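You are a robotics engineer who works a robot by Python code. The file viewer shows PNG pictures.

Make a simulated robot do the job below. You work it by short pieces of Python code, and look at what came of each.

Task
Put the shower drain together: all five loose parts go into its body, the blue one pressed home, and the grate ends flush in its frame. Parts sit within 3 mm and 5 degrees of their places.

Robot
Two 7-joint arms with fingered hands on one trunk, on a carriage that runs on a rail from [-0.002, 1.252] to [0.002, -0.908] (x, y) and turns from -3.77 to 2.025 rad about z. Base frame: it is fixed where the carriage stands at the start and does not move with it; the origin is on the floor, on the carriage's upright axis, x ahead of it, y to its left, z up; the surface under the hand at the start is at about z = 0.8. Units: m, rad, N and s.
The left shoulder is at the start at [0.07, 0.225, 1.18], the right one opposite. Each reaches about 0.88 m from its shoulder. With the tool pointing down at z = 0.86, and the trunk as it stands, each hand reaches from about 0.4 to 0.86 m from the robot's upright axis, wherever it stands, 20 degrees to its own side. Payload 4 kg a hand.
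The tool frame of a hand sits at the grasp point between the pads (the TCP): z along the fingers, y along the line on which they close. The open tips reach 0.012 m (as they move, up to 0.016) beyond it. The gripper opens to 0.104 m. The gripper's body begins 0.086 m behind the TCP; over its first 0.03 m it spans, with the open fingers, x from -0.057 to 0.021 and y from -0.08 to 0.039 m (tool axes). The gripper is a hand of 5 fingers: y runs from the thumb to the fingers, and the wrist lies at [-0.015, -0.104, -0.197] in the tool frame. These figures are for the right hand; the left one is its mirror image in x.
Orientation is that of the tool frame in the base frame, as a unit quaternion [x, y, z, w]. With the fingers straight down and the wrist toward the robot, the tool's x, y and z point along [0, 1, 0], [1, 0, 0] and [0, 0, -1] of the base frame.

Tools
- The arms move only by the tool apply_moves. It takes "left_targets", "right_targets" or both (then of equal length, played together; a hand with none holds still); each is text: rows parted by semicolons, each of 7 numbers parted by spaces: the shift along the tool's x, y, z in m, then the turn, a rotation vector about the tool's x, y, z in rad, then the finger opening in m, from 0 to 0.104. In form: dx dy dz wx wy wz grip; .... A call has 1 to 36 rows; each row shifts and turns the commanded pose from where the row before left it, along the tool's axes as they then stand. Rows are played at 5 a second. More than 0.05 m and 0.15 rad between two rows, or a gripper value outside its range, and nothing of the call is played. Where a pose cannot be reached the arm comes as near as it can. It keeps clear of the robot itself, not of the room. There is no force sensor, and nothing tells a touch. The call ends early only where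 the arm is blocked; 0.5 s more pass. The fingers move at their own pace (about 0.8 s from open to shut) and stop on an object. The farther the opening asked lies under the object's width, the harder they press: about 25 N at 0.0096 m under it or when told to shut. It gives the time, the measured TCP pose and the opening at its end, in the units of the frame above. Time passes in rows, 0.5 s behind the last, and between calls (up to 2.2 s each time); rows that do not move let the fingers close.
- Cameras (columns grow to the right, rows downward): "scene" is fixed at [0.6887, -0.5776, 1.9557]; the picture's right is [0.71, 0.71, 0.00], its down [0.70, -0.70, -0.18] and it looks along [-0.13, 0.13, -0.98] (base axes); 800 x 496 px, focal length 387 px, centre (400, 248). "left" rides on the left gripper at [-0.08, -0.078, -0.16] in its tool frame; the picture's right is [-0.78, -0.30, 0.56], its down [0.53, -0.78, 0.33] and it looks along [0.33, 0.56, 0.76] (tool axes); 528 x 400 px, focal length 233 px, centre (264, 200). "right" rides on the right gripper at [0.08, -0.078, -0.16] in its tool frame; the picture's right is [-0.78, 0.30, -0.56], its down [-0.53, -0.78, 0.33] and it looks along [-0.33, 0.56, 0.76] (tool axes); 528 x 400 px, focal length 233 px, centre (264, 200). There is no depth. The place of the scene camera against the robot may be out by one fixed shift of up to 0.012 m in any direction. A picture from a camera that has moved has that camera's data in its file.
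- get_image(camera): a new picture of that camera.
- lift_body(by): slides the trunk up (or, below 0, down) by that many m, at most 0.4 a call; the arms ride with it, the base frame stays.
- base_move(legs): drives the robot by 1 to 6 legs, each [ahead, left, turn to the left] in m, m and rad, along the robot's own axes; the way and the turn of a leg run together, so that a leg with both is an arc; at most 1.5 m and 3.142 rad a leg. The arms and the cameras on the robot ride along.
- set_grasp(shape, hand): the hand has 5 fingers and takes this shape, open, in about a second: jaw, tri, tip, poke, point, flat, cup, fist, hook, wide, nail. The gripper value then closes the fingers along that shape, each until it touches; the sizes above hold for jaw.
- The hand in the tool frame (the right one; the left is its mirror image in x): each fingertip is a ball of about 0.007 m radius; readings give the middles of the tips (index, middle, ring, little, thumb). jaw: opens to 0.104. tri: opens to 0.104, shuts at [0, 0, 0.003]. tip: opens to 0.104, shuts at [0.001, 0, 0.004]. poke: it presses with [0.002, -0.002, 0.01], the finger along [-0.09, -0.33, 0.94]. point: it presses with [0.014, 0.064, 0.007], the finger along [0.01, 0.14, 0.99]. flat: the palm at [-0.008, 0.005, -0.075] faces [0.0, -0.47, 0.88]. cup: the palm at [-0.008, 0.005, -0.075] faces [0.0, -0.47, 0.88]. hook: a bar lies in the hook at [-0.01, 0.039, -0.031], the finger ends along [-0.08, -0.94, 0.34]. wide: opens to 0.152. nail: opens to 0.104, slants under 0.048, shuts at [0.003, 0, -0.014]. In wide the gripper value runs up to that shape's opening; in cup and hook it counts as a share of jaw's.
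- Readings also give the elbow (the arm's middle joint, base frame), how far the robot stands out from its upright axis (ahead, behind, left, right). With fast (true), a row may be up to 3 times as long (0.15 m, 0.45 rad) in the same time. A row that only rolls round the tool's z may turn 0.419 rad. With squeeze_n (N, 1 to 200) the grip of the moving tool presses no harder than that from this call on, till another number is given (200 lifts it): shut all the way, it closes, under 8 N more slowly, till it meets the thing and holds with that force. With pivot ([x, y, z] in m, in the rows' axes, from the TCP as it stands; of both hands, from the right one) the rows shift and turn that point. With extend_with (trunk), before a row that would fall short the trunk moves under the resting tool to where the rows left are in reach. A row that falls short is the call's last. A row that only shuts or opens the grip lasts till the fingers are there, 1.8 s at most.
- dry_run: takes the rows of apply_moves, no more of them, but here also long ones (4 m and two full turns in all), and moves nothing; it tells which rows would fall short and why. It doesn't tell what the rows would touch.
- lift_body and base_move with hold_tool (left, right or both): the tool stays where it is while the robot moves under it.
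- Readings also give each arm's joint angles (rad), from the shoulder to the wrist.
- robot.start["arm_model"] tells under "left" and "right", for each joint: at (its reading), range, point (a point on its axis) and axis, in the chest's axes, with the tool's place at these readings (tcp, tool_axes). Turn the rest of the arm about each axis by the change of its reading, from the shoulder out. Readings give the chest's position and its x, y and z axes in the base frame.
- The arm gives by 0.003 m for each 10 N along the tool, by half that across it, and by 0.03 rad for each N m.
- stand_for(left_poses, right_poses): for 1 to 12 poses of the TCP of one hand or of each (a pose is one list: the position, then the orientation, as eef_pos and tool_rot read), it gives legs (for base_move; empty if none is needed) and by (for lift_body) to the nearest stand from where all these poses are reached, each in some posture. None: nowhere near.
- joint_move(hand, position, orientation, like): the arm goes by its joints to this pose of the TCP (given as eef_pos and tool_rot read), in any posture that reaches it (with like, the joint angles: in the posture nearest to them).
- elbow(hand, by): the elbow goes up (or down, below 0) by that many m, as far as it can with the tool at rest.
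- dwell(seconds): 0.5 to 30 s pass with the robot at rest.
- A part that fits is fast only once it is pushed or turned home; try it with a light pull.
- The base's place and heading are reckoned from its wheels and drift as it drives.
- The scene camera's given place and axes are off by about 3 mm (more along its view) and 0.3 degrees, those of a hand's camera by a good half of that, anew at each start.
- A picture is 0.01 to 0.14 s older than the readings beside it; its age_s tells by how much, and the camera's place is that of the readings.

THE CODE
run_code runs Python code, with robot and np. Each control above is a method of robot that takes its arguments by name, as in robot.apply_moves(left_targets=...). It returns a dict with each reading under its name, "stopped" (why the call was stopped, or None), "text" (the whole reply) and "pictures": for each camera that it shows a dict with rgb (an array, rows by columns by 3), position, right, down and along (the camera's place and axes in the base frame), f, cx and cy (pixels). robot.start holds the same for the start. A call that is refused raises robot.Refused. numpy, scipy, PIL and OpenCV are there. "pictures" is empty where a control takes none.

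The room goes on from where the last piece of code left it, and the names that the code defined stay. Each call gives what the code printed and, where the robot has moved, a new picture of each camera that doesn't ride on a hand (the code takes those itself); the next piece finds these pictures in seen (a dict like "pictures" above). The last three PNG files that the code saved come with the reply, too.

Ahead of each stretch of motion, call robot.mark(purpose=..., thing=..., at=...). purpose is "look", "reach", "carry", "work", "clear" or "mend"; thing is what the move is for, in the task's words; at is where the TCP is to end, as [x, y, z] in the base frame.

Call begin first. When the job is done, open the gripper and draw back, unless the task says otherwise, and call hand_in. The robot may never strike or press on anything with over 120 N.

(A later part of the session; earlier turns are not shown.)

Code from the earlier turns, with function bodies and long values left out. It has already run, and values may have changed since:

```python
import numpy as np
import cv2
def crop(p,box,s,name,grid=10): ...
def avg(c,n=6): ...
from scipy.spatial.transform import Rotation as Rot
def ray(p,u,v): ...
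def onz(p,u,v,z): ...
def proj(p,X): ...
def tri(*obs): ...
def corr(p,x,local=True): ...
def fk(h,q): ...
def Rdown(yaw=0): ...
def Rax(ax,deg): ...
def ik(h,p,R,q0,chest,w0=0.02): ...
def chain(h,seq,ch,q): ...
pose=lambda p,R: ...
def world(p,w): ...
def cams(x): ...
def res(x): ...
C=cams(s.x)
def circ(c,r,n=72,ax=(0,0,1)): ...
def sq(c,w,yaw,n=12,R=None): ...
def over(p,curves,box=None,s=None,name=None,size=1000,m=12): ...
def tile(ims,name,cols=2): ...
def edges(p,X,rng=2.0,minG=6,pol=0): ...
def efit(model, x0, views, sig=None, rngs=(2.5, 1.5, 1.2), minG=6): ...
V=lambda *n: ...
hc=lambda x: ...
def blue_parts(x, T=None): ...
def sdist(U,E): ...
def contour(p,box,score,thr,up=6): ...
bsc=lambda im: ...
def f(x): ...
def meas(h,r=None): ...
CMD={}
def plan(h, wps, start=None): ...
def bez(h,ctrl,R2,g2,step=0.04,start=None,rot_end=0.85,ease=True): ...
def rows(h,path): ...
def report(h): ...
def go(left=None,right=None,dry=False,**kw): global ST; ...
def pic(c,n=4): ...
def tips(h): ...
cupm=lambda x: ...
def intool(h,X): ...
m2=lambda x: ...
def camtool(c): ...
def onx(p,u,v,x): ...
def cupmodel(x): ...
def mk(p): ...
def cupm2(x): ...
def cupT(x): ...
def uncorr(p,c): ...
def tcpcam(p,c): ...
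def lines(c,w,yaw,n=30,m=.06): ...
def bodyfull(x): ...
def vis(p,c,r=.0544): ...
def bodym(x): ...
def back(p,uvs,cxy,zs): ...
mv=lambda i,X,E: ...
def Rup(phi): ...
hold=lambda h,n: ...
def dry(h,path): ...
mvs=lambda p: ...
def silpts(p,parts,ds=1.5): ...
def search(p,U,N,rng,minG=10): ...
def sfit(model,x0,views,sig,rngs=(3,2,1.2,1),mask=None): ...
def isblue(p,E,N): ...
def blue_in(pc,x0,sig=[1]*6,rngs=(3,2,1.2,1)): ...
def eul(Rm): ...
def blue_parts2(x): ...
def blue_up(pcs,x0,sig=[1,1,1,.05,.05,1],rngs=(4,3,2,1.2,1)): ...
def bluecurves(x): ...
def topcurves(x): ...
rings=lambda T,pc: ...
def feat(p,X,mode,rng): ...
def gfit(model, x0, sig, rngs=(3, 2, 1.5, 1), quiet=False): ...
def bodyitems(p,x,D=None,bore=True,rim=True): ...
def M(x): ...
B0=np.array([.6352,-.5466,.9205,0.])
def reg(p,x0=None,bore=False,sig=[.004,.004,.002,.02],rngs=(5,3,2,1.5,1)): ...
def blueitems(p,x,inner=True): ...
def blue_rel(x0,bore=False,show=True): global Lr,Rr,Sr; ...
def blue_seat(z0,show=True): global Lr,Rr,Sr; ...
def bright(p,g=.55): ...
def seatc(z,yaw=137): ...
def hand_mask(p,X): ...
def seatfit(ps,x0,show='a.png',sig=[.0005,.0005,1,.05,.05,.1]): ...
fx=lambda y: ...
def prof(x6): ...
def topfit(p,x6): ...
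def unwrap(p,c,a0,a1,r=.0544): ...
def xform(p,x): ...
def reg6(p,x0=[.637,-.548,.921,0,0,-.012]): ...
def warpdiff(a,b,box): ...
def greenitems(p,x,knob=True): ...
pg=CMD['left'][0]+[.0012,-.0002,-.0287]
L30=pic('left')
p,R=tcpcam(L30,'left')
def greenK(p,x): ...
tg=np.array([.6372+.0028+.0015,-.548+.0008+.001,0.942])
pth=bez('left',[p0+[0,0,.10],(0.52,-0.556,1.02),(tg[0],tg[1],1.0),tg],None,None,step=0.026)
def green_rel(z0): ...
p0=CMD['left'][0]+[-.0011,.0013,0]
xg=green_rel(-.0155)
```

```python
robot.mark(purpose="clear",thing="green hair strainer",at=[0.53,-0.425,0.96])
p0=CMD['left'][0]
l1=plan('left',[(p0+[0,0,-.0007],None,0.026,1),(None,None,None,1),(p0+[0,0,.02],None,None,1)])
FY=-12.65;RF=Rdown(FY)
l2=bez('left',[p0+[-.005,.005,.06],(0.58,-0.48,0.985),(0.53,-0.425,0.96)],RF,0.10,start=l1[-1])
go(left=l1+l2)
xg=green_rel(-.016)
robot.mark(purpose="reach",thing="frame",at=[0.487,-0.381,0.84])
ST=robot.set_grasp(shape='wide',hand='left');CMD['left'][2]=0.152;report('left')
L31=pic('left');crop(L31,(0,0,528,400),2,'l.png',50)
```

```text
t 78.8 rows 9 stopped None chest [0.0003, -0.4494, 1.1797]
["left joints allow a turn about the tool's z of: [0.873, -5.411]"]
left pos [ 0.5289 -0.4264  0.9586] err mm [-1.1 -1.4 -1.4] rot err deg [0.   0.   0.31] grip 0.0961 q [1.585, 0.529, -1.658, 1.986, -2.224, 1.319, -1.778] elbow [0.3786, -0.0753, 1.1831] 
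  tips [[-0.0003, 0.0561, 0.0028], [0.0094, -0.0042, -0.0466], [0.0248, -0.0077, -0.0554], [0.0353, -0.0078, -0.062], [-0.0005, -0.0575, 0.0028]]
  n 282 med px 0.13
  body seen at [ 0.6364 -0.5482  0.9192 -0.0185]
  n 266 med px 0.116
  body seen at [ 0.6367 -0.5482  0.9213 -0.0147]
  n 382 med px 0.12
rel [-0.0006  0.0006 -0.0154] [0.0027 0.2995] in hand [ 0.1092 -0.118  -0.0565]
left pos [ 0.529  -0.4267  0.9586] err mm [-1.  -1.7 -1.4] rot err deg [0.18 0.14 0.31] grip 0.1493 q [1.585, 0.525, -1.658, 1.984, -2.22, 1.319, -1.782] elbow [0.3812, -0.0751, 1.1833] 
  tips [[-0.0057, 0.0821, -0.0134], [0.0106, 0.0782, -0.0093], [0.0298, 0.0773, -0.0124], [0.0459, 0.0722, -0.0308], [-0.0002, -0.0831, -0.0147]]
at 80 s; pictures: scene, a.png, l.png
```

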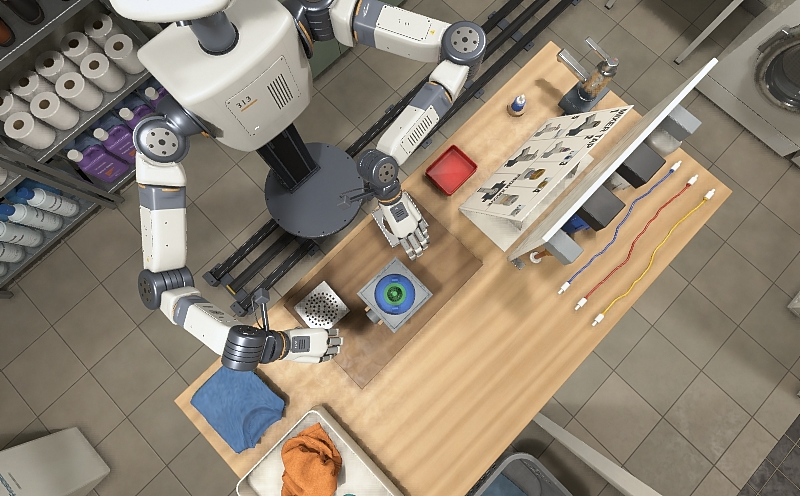

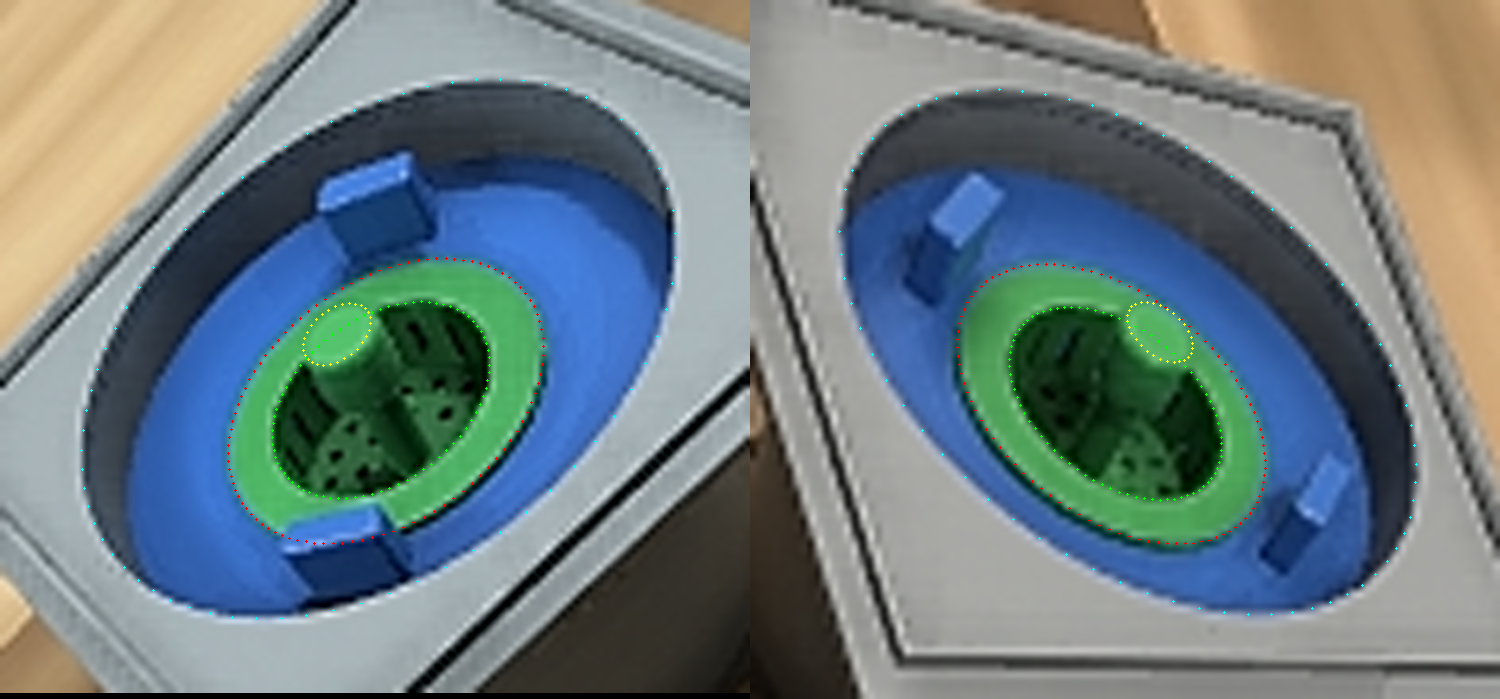

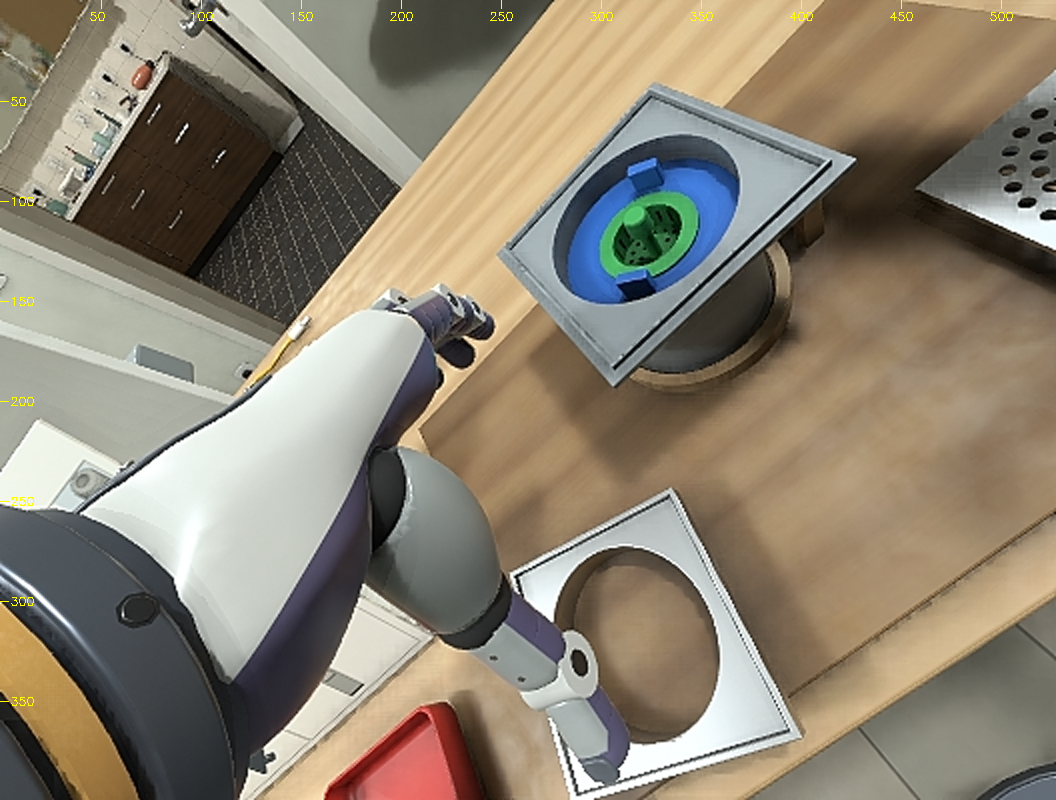

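```python
FC=np.array([.4868,-.3807,.847])
pf=FC-.002*RF[:,0]+[.001,.0012,.025]
pth=bez('left',[(pf[0],pf[1],0.93),pf],RF,0.140,step=0.035);go(left=pth)
L32=pic('left');R32=pic('right');S32=pic('scene')
crop(L32,(220,150,420,400),4,'a.png');crop(R32,(0,0,528,400),2,'r.png',50);crop(L31,(300,235,410,400),7,'b.png')
```

```text
t 81.3 rows 5 stopped None chest [0.0002, -0.4495, 1.1797]
["left joints allow a turn about the tool's z of: [0.873, -5.236]"]
left pos [ 0.4897 -0.3818  0.8741] err mm [ 2.3 -0.3  2.1] rot err deg [0.18 0.14 0.31] grip 0.1428 q [1.426, 0.667, -1.778, 2.128, -2.482, 1.257, -1.679] elbow [0.3505, -0.0341, 1.1356] 
  tips [[-0.0056, 0.076, -0.0091], [0.011, 0.0772, -0.0094], [0.0269, 0.078, -0.0125], [0.0445, 0.0728, -0.033], [0.0, -0.0771, -0.0091]]
at 81 s; pictures: scene, a.png, r.png, b.png
```

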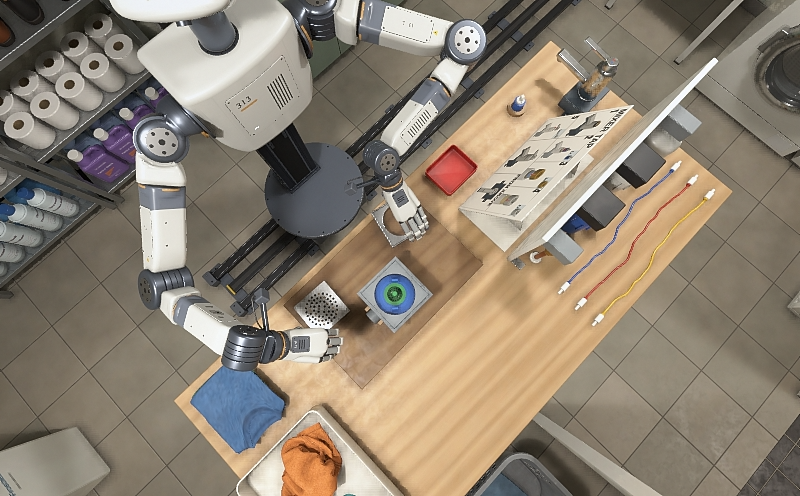

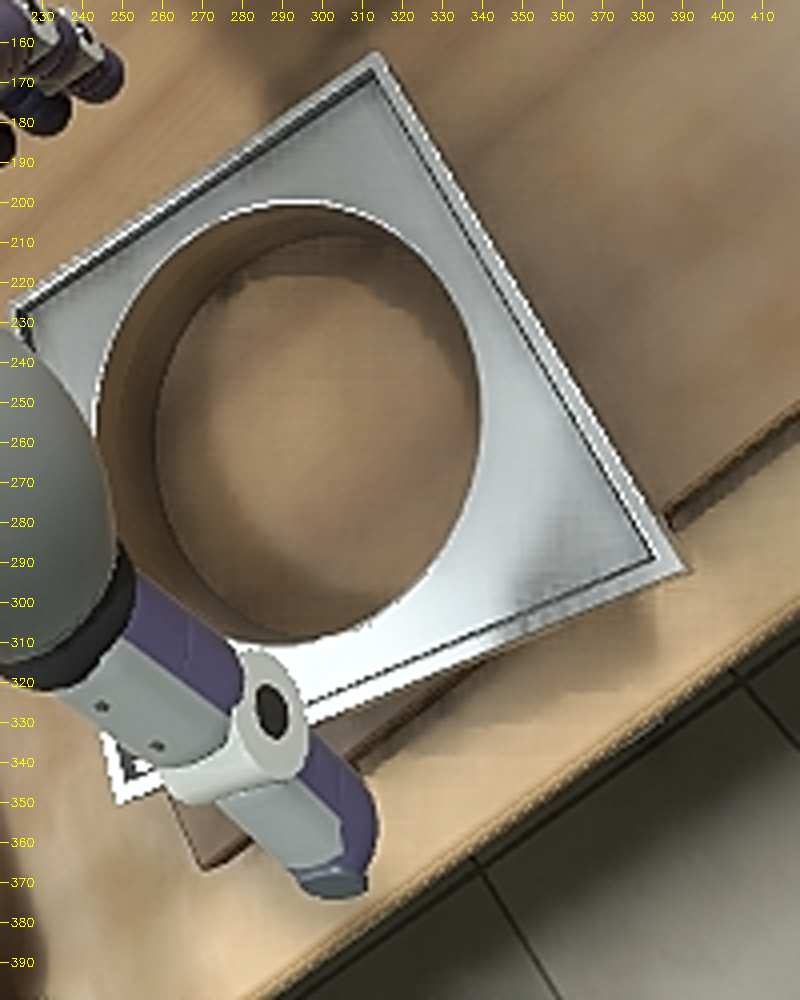

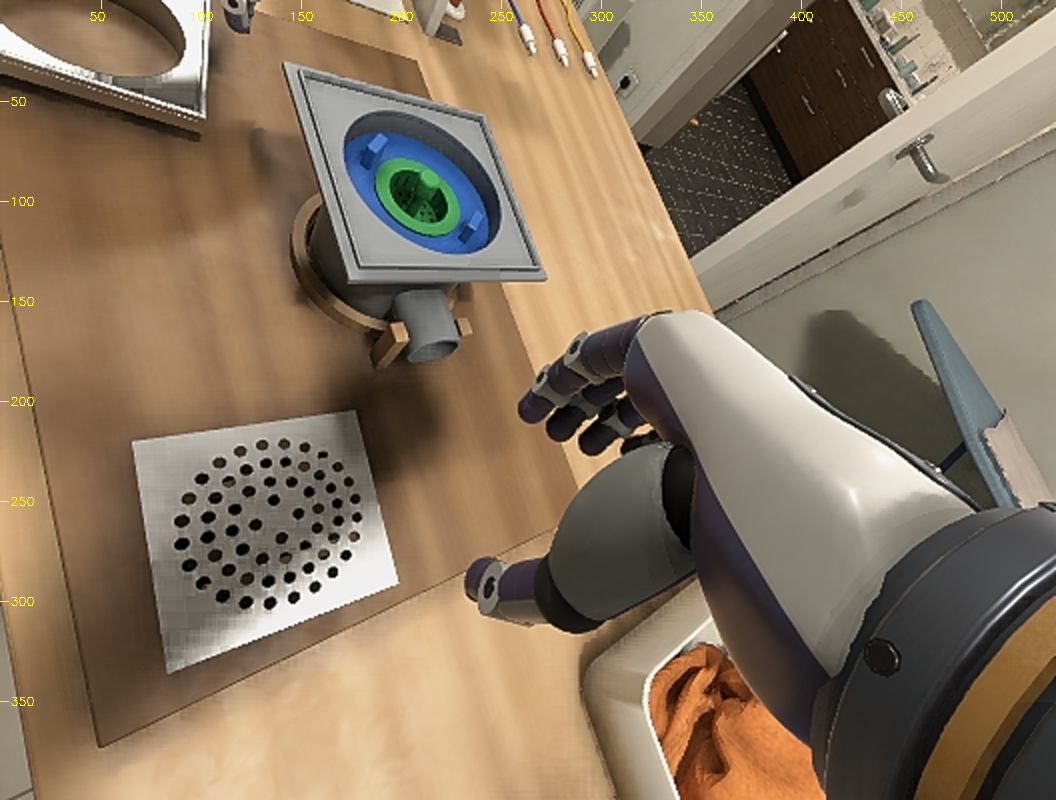

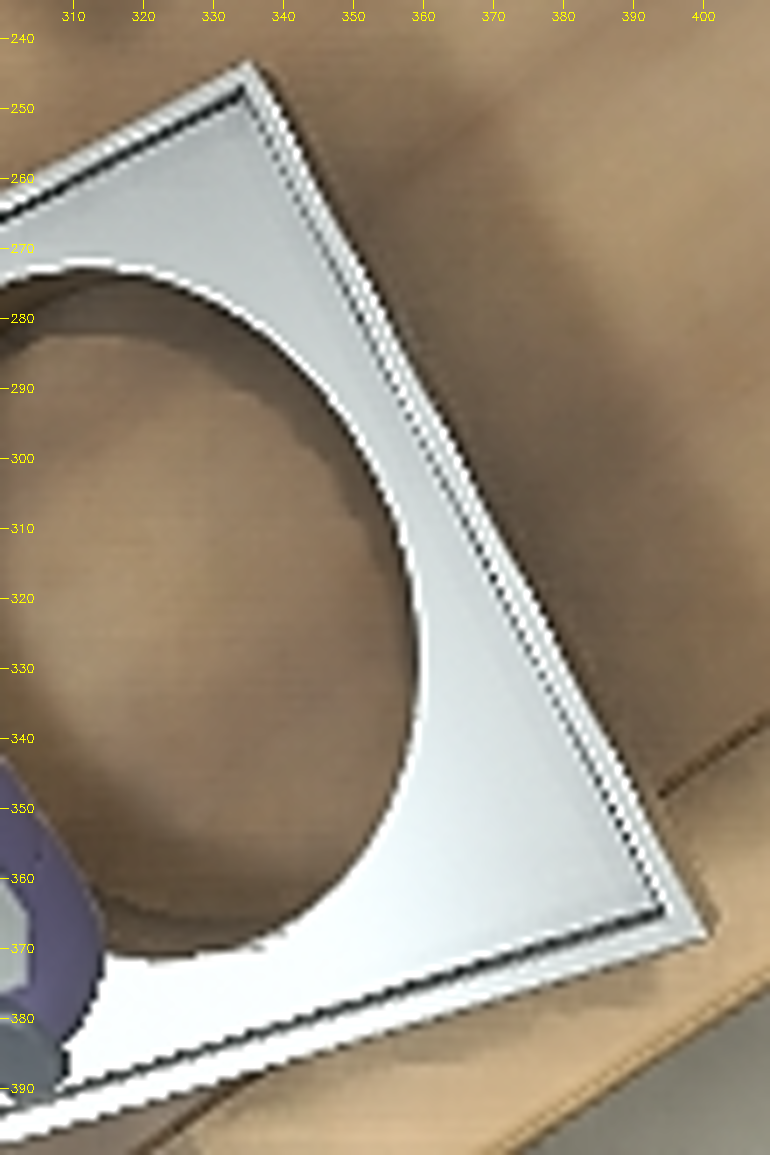

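```python
def sqlines(c,Rm,w,z=0,n=36,m=.45):
    out=[]
    for nn in([1,0,0],[0,1,0],[-1,0,0],[0,-1,0]):
        nn=np.array(nn,float);e=np.array([-nn[1],nn[0],0]);out.append((nn*w/2+np.outer(np.linspace(-m,m,n)*w,e)+[0,0,z])@Rm.T+c)
    return out
def rot3(x): return Rot.from_rotvec([x[3],x[4],0]).as_matrix()@Rot.from_rotvec([0,0,x[5]]).as_matrix()
FD=np.array([.124,.004,.049])
def frameitems(p,x,D=None,hole=True):
    w,d,rh=FD if D is None else D;Rm=rot3(x);o=[(p,X,'edge') for X in sqlines(x[:3],Rm,w)]
    if hole:o.append((p,circ(x[:3]-Rm[:,2]*d,rh,120,Rm[:,2]),'edge'))
    return o
f0=np.r_[FC,0,0,np.radians(FY)]
def M(x): return frameitems(L32,np.r_[x[:3],0,0,x[3]],x[12:])+frameitems(L31,np.r_[x[4:7],0,0,x[7]],x[12:])+frameitems(C['R0'],np.r_[x[8:11],0,0,x[11]],x[12:])
q4=np.r_[FC,np.radians(FY)]
x=gfit(M,np.r_[q4,q4,q4,FD],[.01,.01,.001,1]*3+[.001,.002,.001],rngs=(4,3,2,1.2,1));print(x[:12].reshape(3,4),x[12:],np.degrees(x[[3,7,11]]))
FD=x[12:];xf=np.r_[x[:3],0,0,x[3]];p,R=tcpcam(L32,'left');print('frame in tool',R.T@(xf[:3]-p),'yaw rel',np.degrees(xf[5])-np.degrees(np.arctan2(R[1,1],R[0,1])),'tcp err',p-CMD['left'][0])
over(L32,[i[1] for i in frameitems(L32,xf)]+[circ(np.r_[xf[:2],.822],.049,60)],name='a.png',size=900)
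c_=np.r_[.4868,-.3805,.847];Rm=Rax([0,0,1],FY)
over(bright(R32,.7),sqlines(c_,Rm,.124,0,m=.5)[3:]+sqlines(c_,Rm,.124,-.004,m=.5)[3:]+sqlines(c_,Rm,.124,-.008,m=.5)[3:]+[circ(np.r_[c_[:2],.822],.0525,60)],box=(20,0,140,80),size=1100,name='b.png')
```

```text
n 636 med px 0.144
[[ 0.486  -0.3831  0.846  -0.2235]
 [ 0.4847 -0.3826  0.8481 -0.221 ]
 [ 0.4853 -0.3809  0.8469 -0.2189]] [0.1221 0.0002 0.0487] [-12.8041 -12.6613 -12.541 ]
frame in tool [-0.0002 -0.0014  0.0276] yaw rel -0.27367211086977683 tcp err [ 0.0002 -0.0019  0.0016]
at 81 s; pictures: a.png, b.png
```

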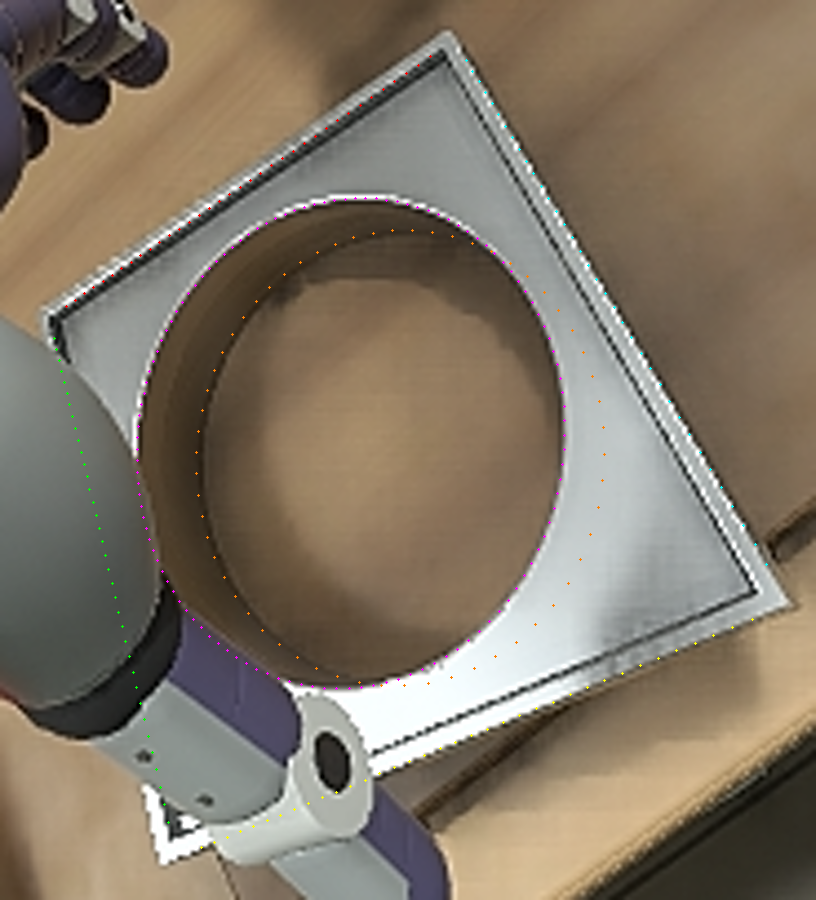

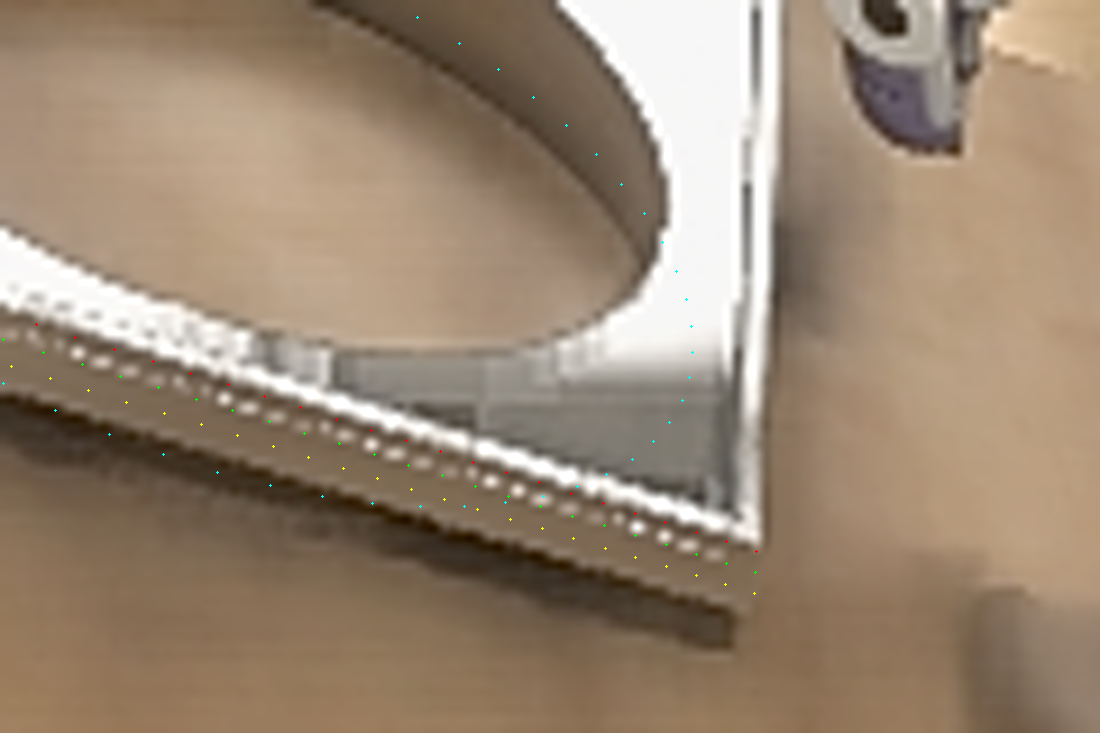

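```python
def frameitems(p,x,D=None,hole=True,mode='chroma'):
    w,d,rh=FD if D is None else D;Rm=rot3(x);o=[(p,X,mode) for X in sqlines(x[:3],Rm,w)]
    if hole:o.append((p,circ(x[:3]-Rm[:,2]*d,rh,120,Rm[:,2]),mode))
    return o
FD=np.array([.124,.003,.049])
q4=np.r_[.4865,-.382,.847,np.radians(FY)]
x=gfit(M,np.r_[q4,q4,FC,q4[3],FD],[.01,.01,.001,1]*3+[.001,.002,.001],rngs=(4,3,2,1.2,1));print(x[:12].reshape(3,4),x[12:],np.degrees(x[[3,7,11]]))
FD=x[12:];xf=np.r_[x[:3],0,0,x[3]];p,R=tcpcam(L32,'left');df=R.T@(xf[:3]-p);print('frame in tool',df,'yaw rel',np.degrees(xf[5])-np.degrees(np.arctan2(R[1,1],R[0,1])))
over(L32,[i[1] for i in frameitems(L32,xf)]+sqlines(xf[:3],rot3(xf),.117),name='a.png',size=1000)
```

```text
n 668 med px 0.127
[[ 0.4873 -0.3821  0.8474 -0.2277]
 [ 0.486  -0.3809  0.8466 -0.227 ]
 [ 0.4869 -0.3806  0.847  -0.2209]] [0.1258 0.0044 0.0489] [-13.0436 -13.0049 -12.6592]
frame in tool [ 0.0011 -0.0004  0.0263] yaw rel -0.5131702932605791
at 81 s; pictures: a.png
```

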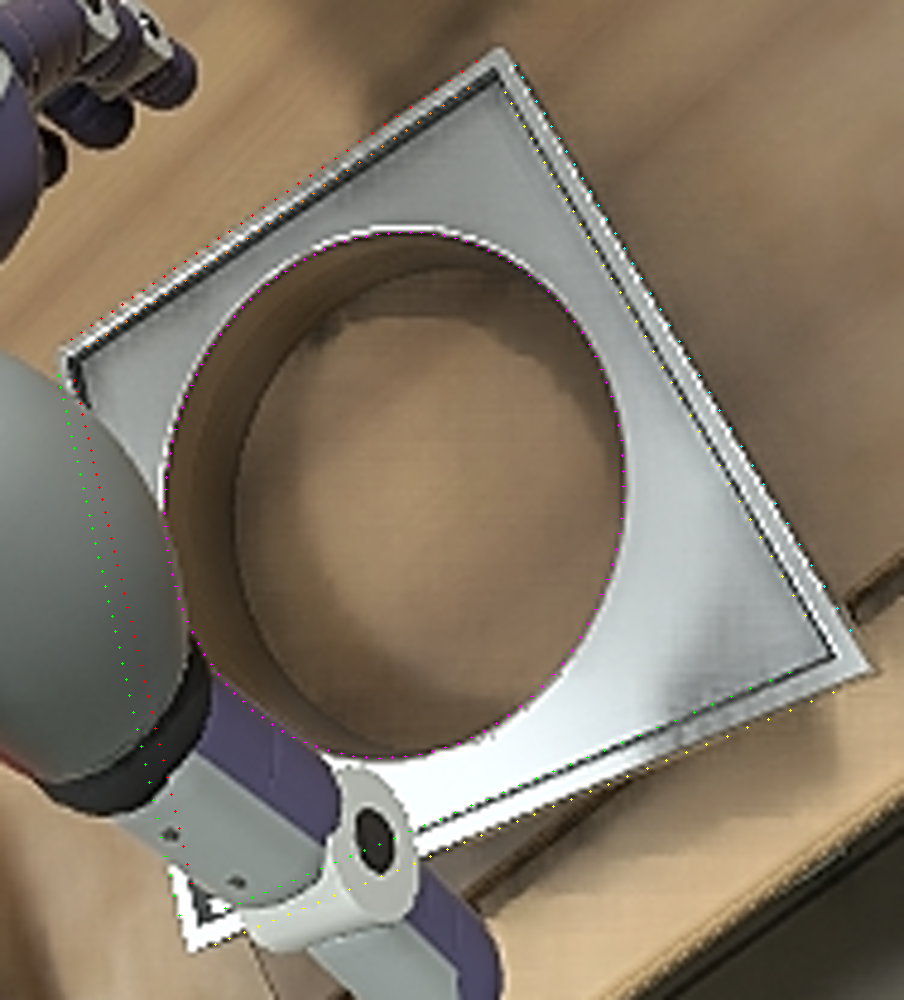

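```python
RF=Rdown(FY-.4);pg=CMD['left'][0]+RF@np.array([-.0008,-.0004,.0338])
go(left=plan('left',[(pg+[0,0,.012],RF,None,1),(pg,None,None,2),(None,None,0.0,1)]),squeeze_n=14)
L33=pic('left')
robot.mark(purpose="carry",thing="frame",at=[0.637,-0.548,0.927])
go(left=plan('left',[(pg+[0,0,.012],None,None,2)]))
L34=pic('left')
def frame_in(pc,d0=[.002,0,-.0075],yaw=None,rngs=(4,3,2,1.2,1)):
    p,R=tcpcam(pc,'left');y=np.arctan2(R[1,1],R[0,1])
    x=gfit(lambda x:frameitems(pc,x),np.r_[p+R@d0,0,0,y],[1,1,1,.1,.1,.1],rngs=rngs);print('in tool',R.T@(x[:3]-p),'z',x[2].round(4),'tilt',np.degrees(x[3:5]),'yaw rel',np.degrees(x[5]-y));return x
xa=frame_in(L33);xf=frame_in(L34)
tile([over(q,[i[1] for i in frameitems(q,x)],size=800) for q,x in((L33,xa),(L34,xf))],'a.png')
```

```text
t 83.6 rows 4 stopped None chest [-0.0001, -0.4493, 1.1797]
["left joints allow a turn about the tool's z of: [0.873, -5.236]"]
left pos [ 0.4851 -0.3845  0.8388] err mm [-1.7 -2.4  0.6] rot err deg [0.09 0.07 0.14] grip 0.1222 q [1.36, 0.651, -1.813, 2.087, -2.569, 1.215, -1.662] elbow [0.351, -0.0398, 1.1172] 
  tips [[-0.0061, 0.066, -0.002], [0.0113, 0.0664, -0.001], [0.0274, 0.0668, -0.0035], [0.0425, 0.0598, -0.0209], [0.0005, -0.069, -0.0038]]
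t 84.5 rows 2 stopped None chest [0.0004, -0.4494, 1.1797]
["left joints allow a turn about the tool's z of: [0.873, -5.236]"]
left pos [ 0.4853 -0.3831  0.8501] err mm [-1.5 -1.  -0.1] rot err deg [0.09 0.07 0.14] grip 0.1193 q [1.381, 0.66, -1.801, 2.105, -2.541, 1.227, -1.67] elbow [0.349, -0.0386, 1.1232] 
  tips [[-0.0061, 0.066, -0.002], [0.0106, 0.0664, -0.0004], [0.0274, 0.0668, -0.0035], [0.0433, 0.0579, -0.0201], [-0.0017, -0.068, -0.0029]]
  n 157 med px 0.126
in tool [ 0.0033 -0.001  -0.0073] z 0.8473 tilt [ 0.25   -0.6623] yaw rel -0.009627230682533499
  n 179 med px 0.135
in tool [ 0.0029 -0.     -0.006 ] z 0.8582 tilt [ 2.034 -1.013] yaw rel 0.7572628757500015
at 85 s; pictures: scene, a.png
```

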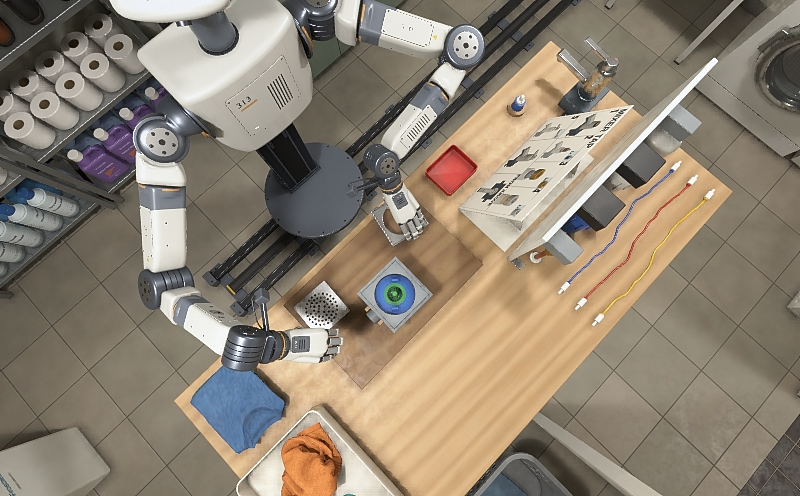

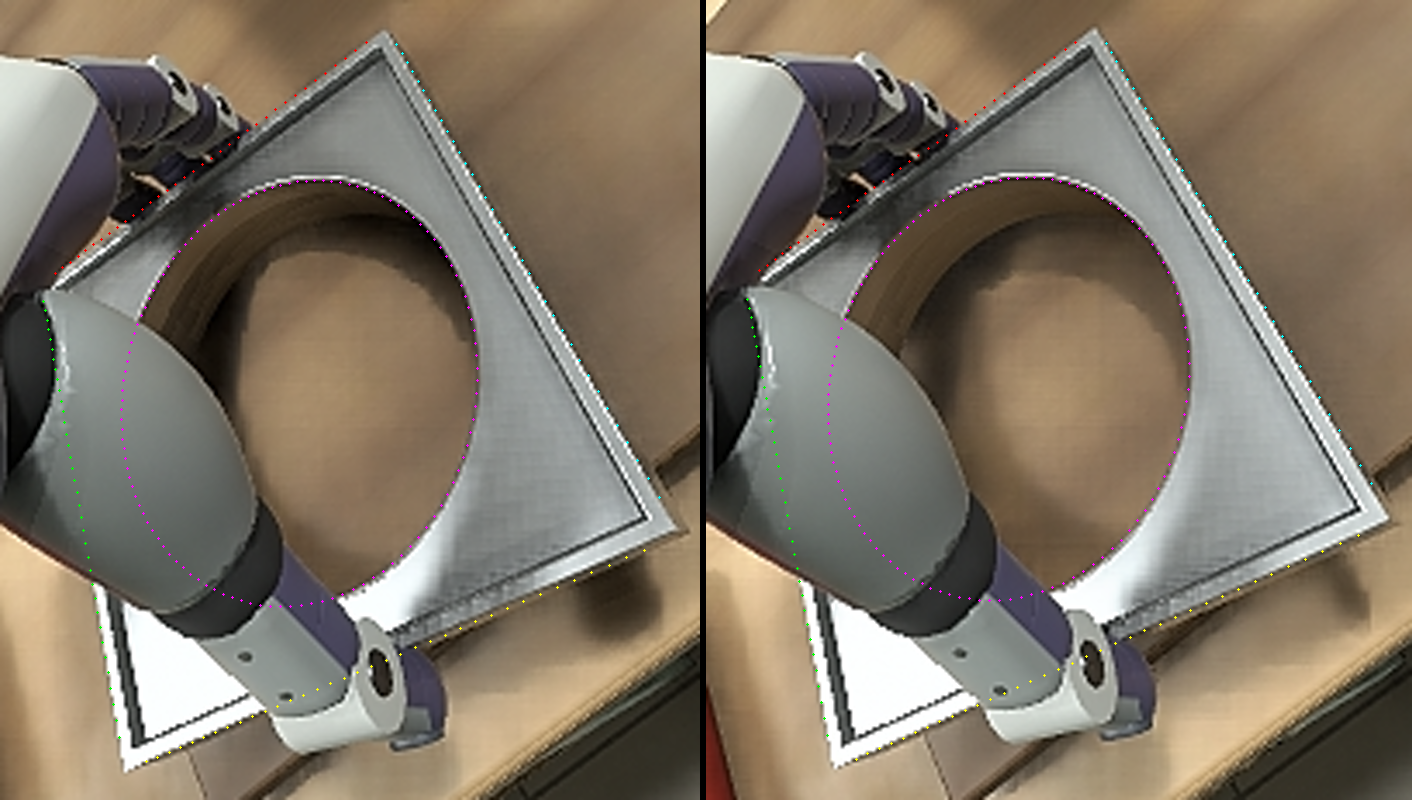

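```python
ST=robot.dwell(seconds=1.0);report('left')
L35=pic('left');xf2=frame_in(L35,[.003,0,-.006])
tile([warpdiff(L34,L35,(200,140,400,380))],'a.png',1)
```

```text
left pos [ 0.4852 -0.3831  0.8501] err mm [-1.6 -1.  -0.1] rot err deg [0.09 0.07 0.14] grip 0.1176 q [1.381, 0.66, -1.801, 2.105, -2.541, 1.227, -1.67] elbow [0.3497, -0.0341, 1.1243] 
  tips [[-0.0061, 0.066, -0.002], [0.0106, 0.0664, -0.0004], [0.0265, 0.0663, -0.0034], [0.0433, 0.0579, -0.0201], [-0.0004, -0.0691, -0.0034]]
  n 175 med px 0.135
in tool [ 0.0031 -0.0003 -0.0055] z 0.8577 tilt [ 3.6976 -1.2167] yaw rel 0.43501077873963
at 86 s; pictures: scene, a.png
```

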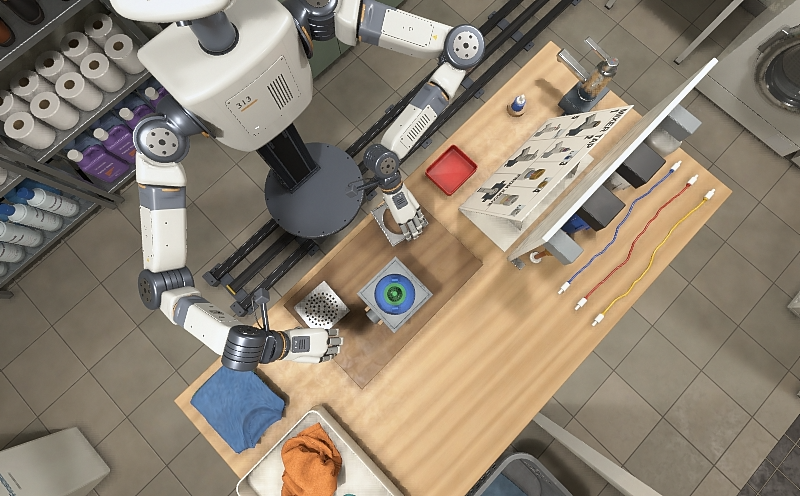

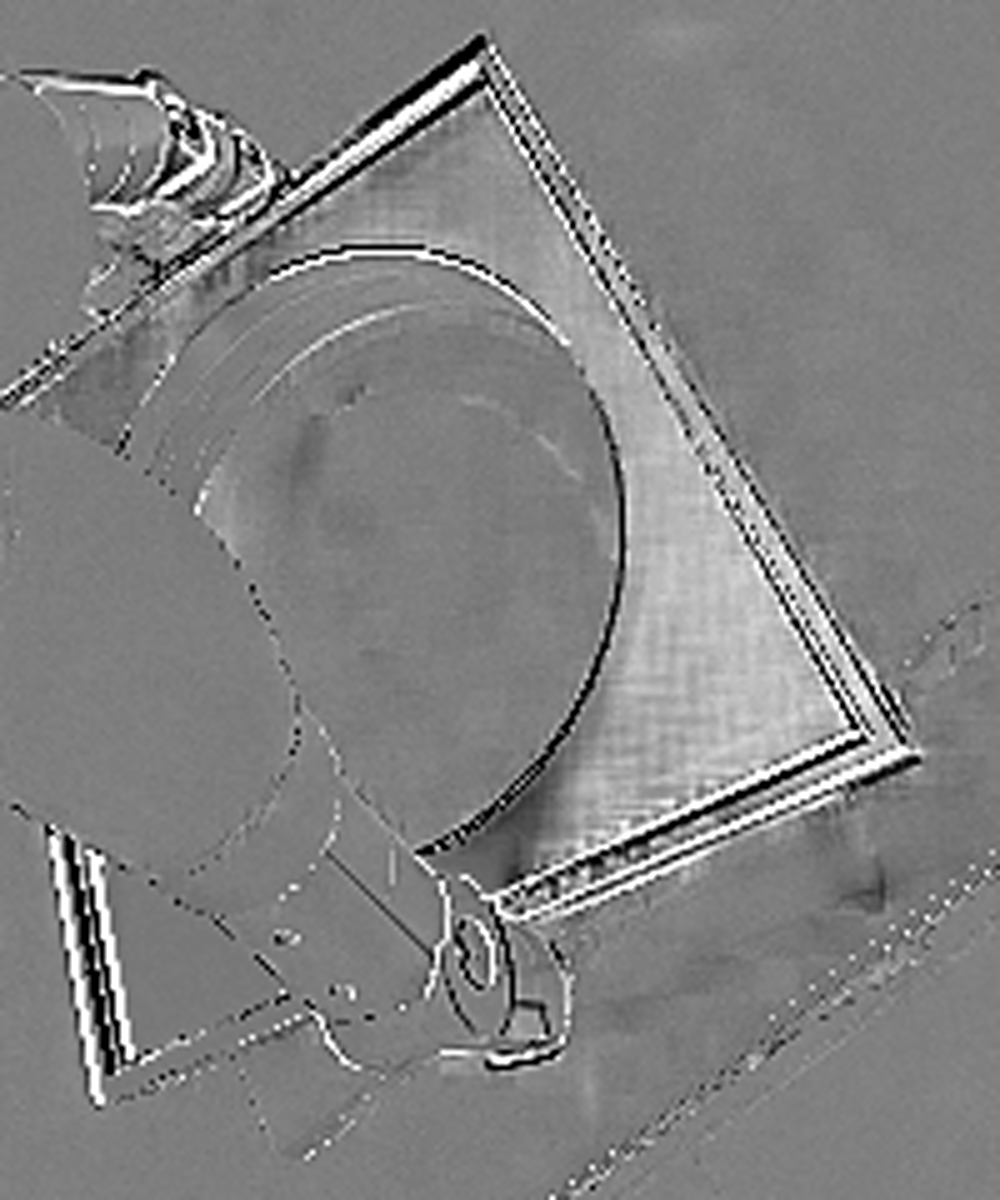

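```python
robot.mark(purpose="mend",thing="frame (firmer grip)",at=CMD['left'][0].round(4).tolist())
go(left=plan('left',[(None,None,0.0,1),(None,None,None,1)]),squeeze_n=200)
L36=pic('left');p,R=tcpcam(L36,'left')
def frame_in2(pc,x0,rngs=(4,3,2,1.2,1)):
    p,R=tcpcam(pc,'left');y=np.arctan2(R[1,1],R[0,1])
    x=gfit(lambda x:frameitems(pc,x),x0,[1,1,1,.1,.1,.1],rngs=rngs);print('in tool',R.T@(x[:3]-p),'z',x[2].round(4),'tilt',np.degrees(x[3:5]),'yaw rel',np.degrees(x[5]-y));return x
xf3=frame_in2(L36,xf2)
ST=robot.dwell(seconds=0.8);report('left');L37=pic('left');xf4=frame_in2(L37,xf3)
tile([over(L37,[i[1] for i in frameitems(L37,xf4)],box=(200,140,400,380),s=4),cv2.resize(warpdiff(L36,L37,(200,140,400,380)),None,fx=.8,fy=.8)],'a.png')
```

```text
t 86.5 rows 2 stopped None chest [0.0002, -0.4494, 1.1797]
["left joints allow a turn about the tool's z of: [0.873, -5.236]"]
left pos [ 0.4853 -0.3832  0.8498] err mm [-1.5 -1.1 -0.4] rot err deg [0.09 0.07 0.23] grip 0.0353 q [1.379, 0.66, -1.801, 2.103, -2.541, 1.227, -1.67] elbow [0.3497, -0.0368, 1.1225] 
  tips [[-0.0048, 0.0268, 0.0046], [0.0111, 0.0344, 0.0035], [0.0272, 0.0503, 0.0009], [0.0427, 0.0429, -0.0131], [-0.0011, -0.0127, 0.0018]]
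  n 30 med px 0.091
in tool [-0.0012 -0.0005 -0.0106] z 0.8625 tilt [-0.6133  3.8455] yaw rel -5.520289795826697
left pos [ 0.4872 -0.3838  0.8526] err mm [ 0.4 -1.7  2.4] rot err deg [0.   0.   0.14] grip 0.0135 q [1.382, 0.66, -1.799, 2.103, -2.538, 1.227, -1.672] elbow [0.3516, -0.0352, 1.1216] 
  tips [[-0.0064, 0.0114, 0.0033], [0.0107, 0.011, 0.0028], [0.027, 0.0469, 0.0011], [0.0427, 0.0104, -0.0124], [-0.0012, -0.0049, 0.0011]]
  n 31 med px 0.061
in tool [-0.0009 -0.0032 -0.0058] z 0.8598 tilt [-2.2427  4.2961] yaw rel -5.522837569657202
at 87 s; pictures: scene, a.png
```

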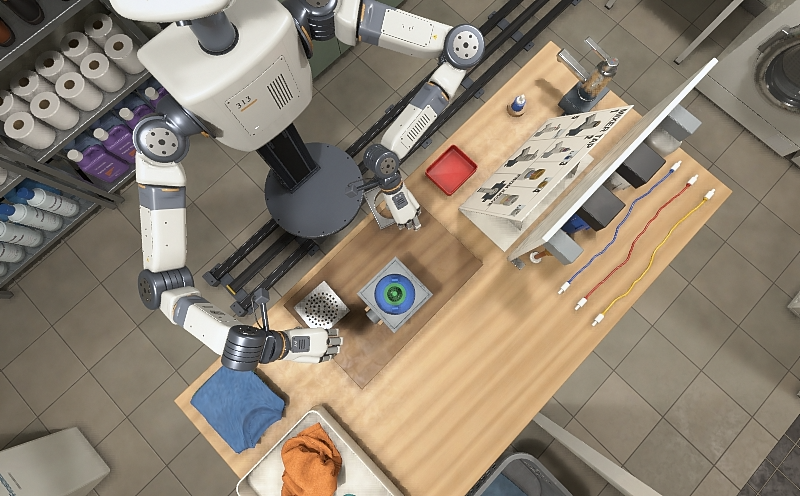

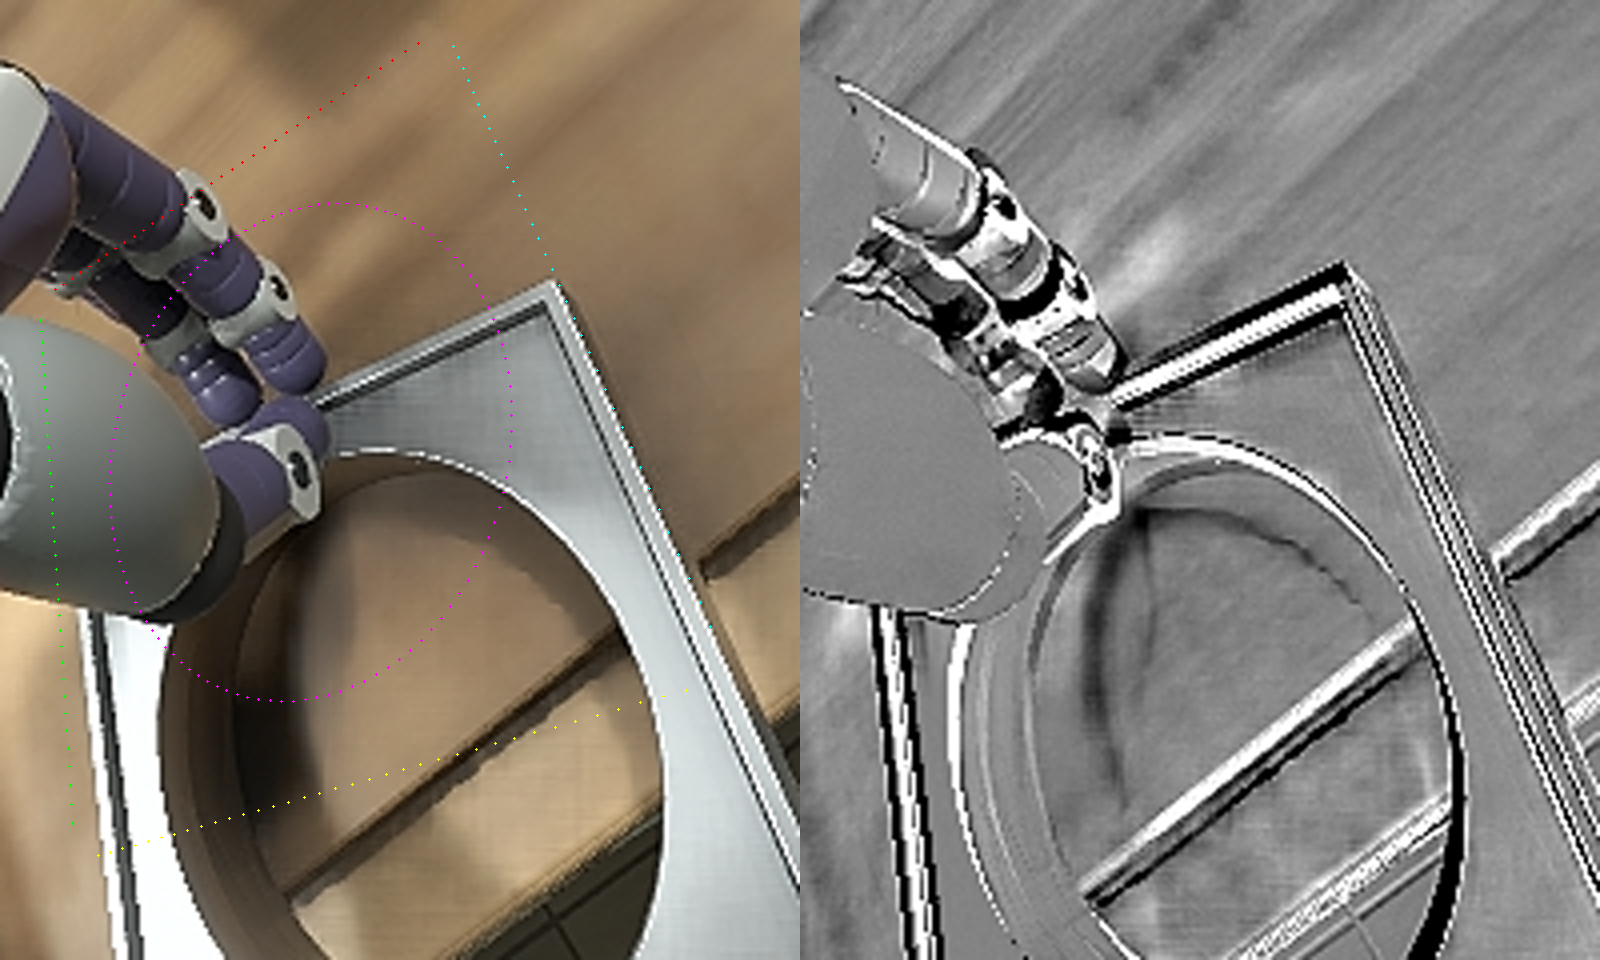

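```python
L38=pic('left');R38=pic('right');S38=pic('scene')
crop(L38,(170,130,440,400),3.7,'a.png',20);crop(R38,(0,0,130,90),8,'b.png');crop(S38,(345,165,445,255),10,'c.png')
```

```text
at 87 s; pictures: a.png, b.png, c.png
```

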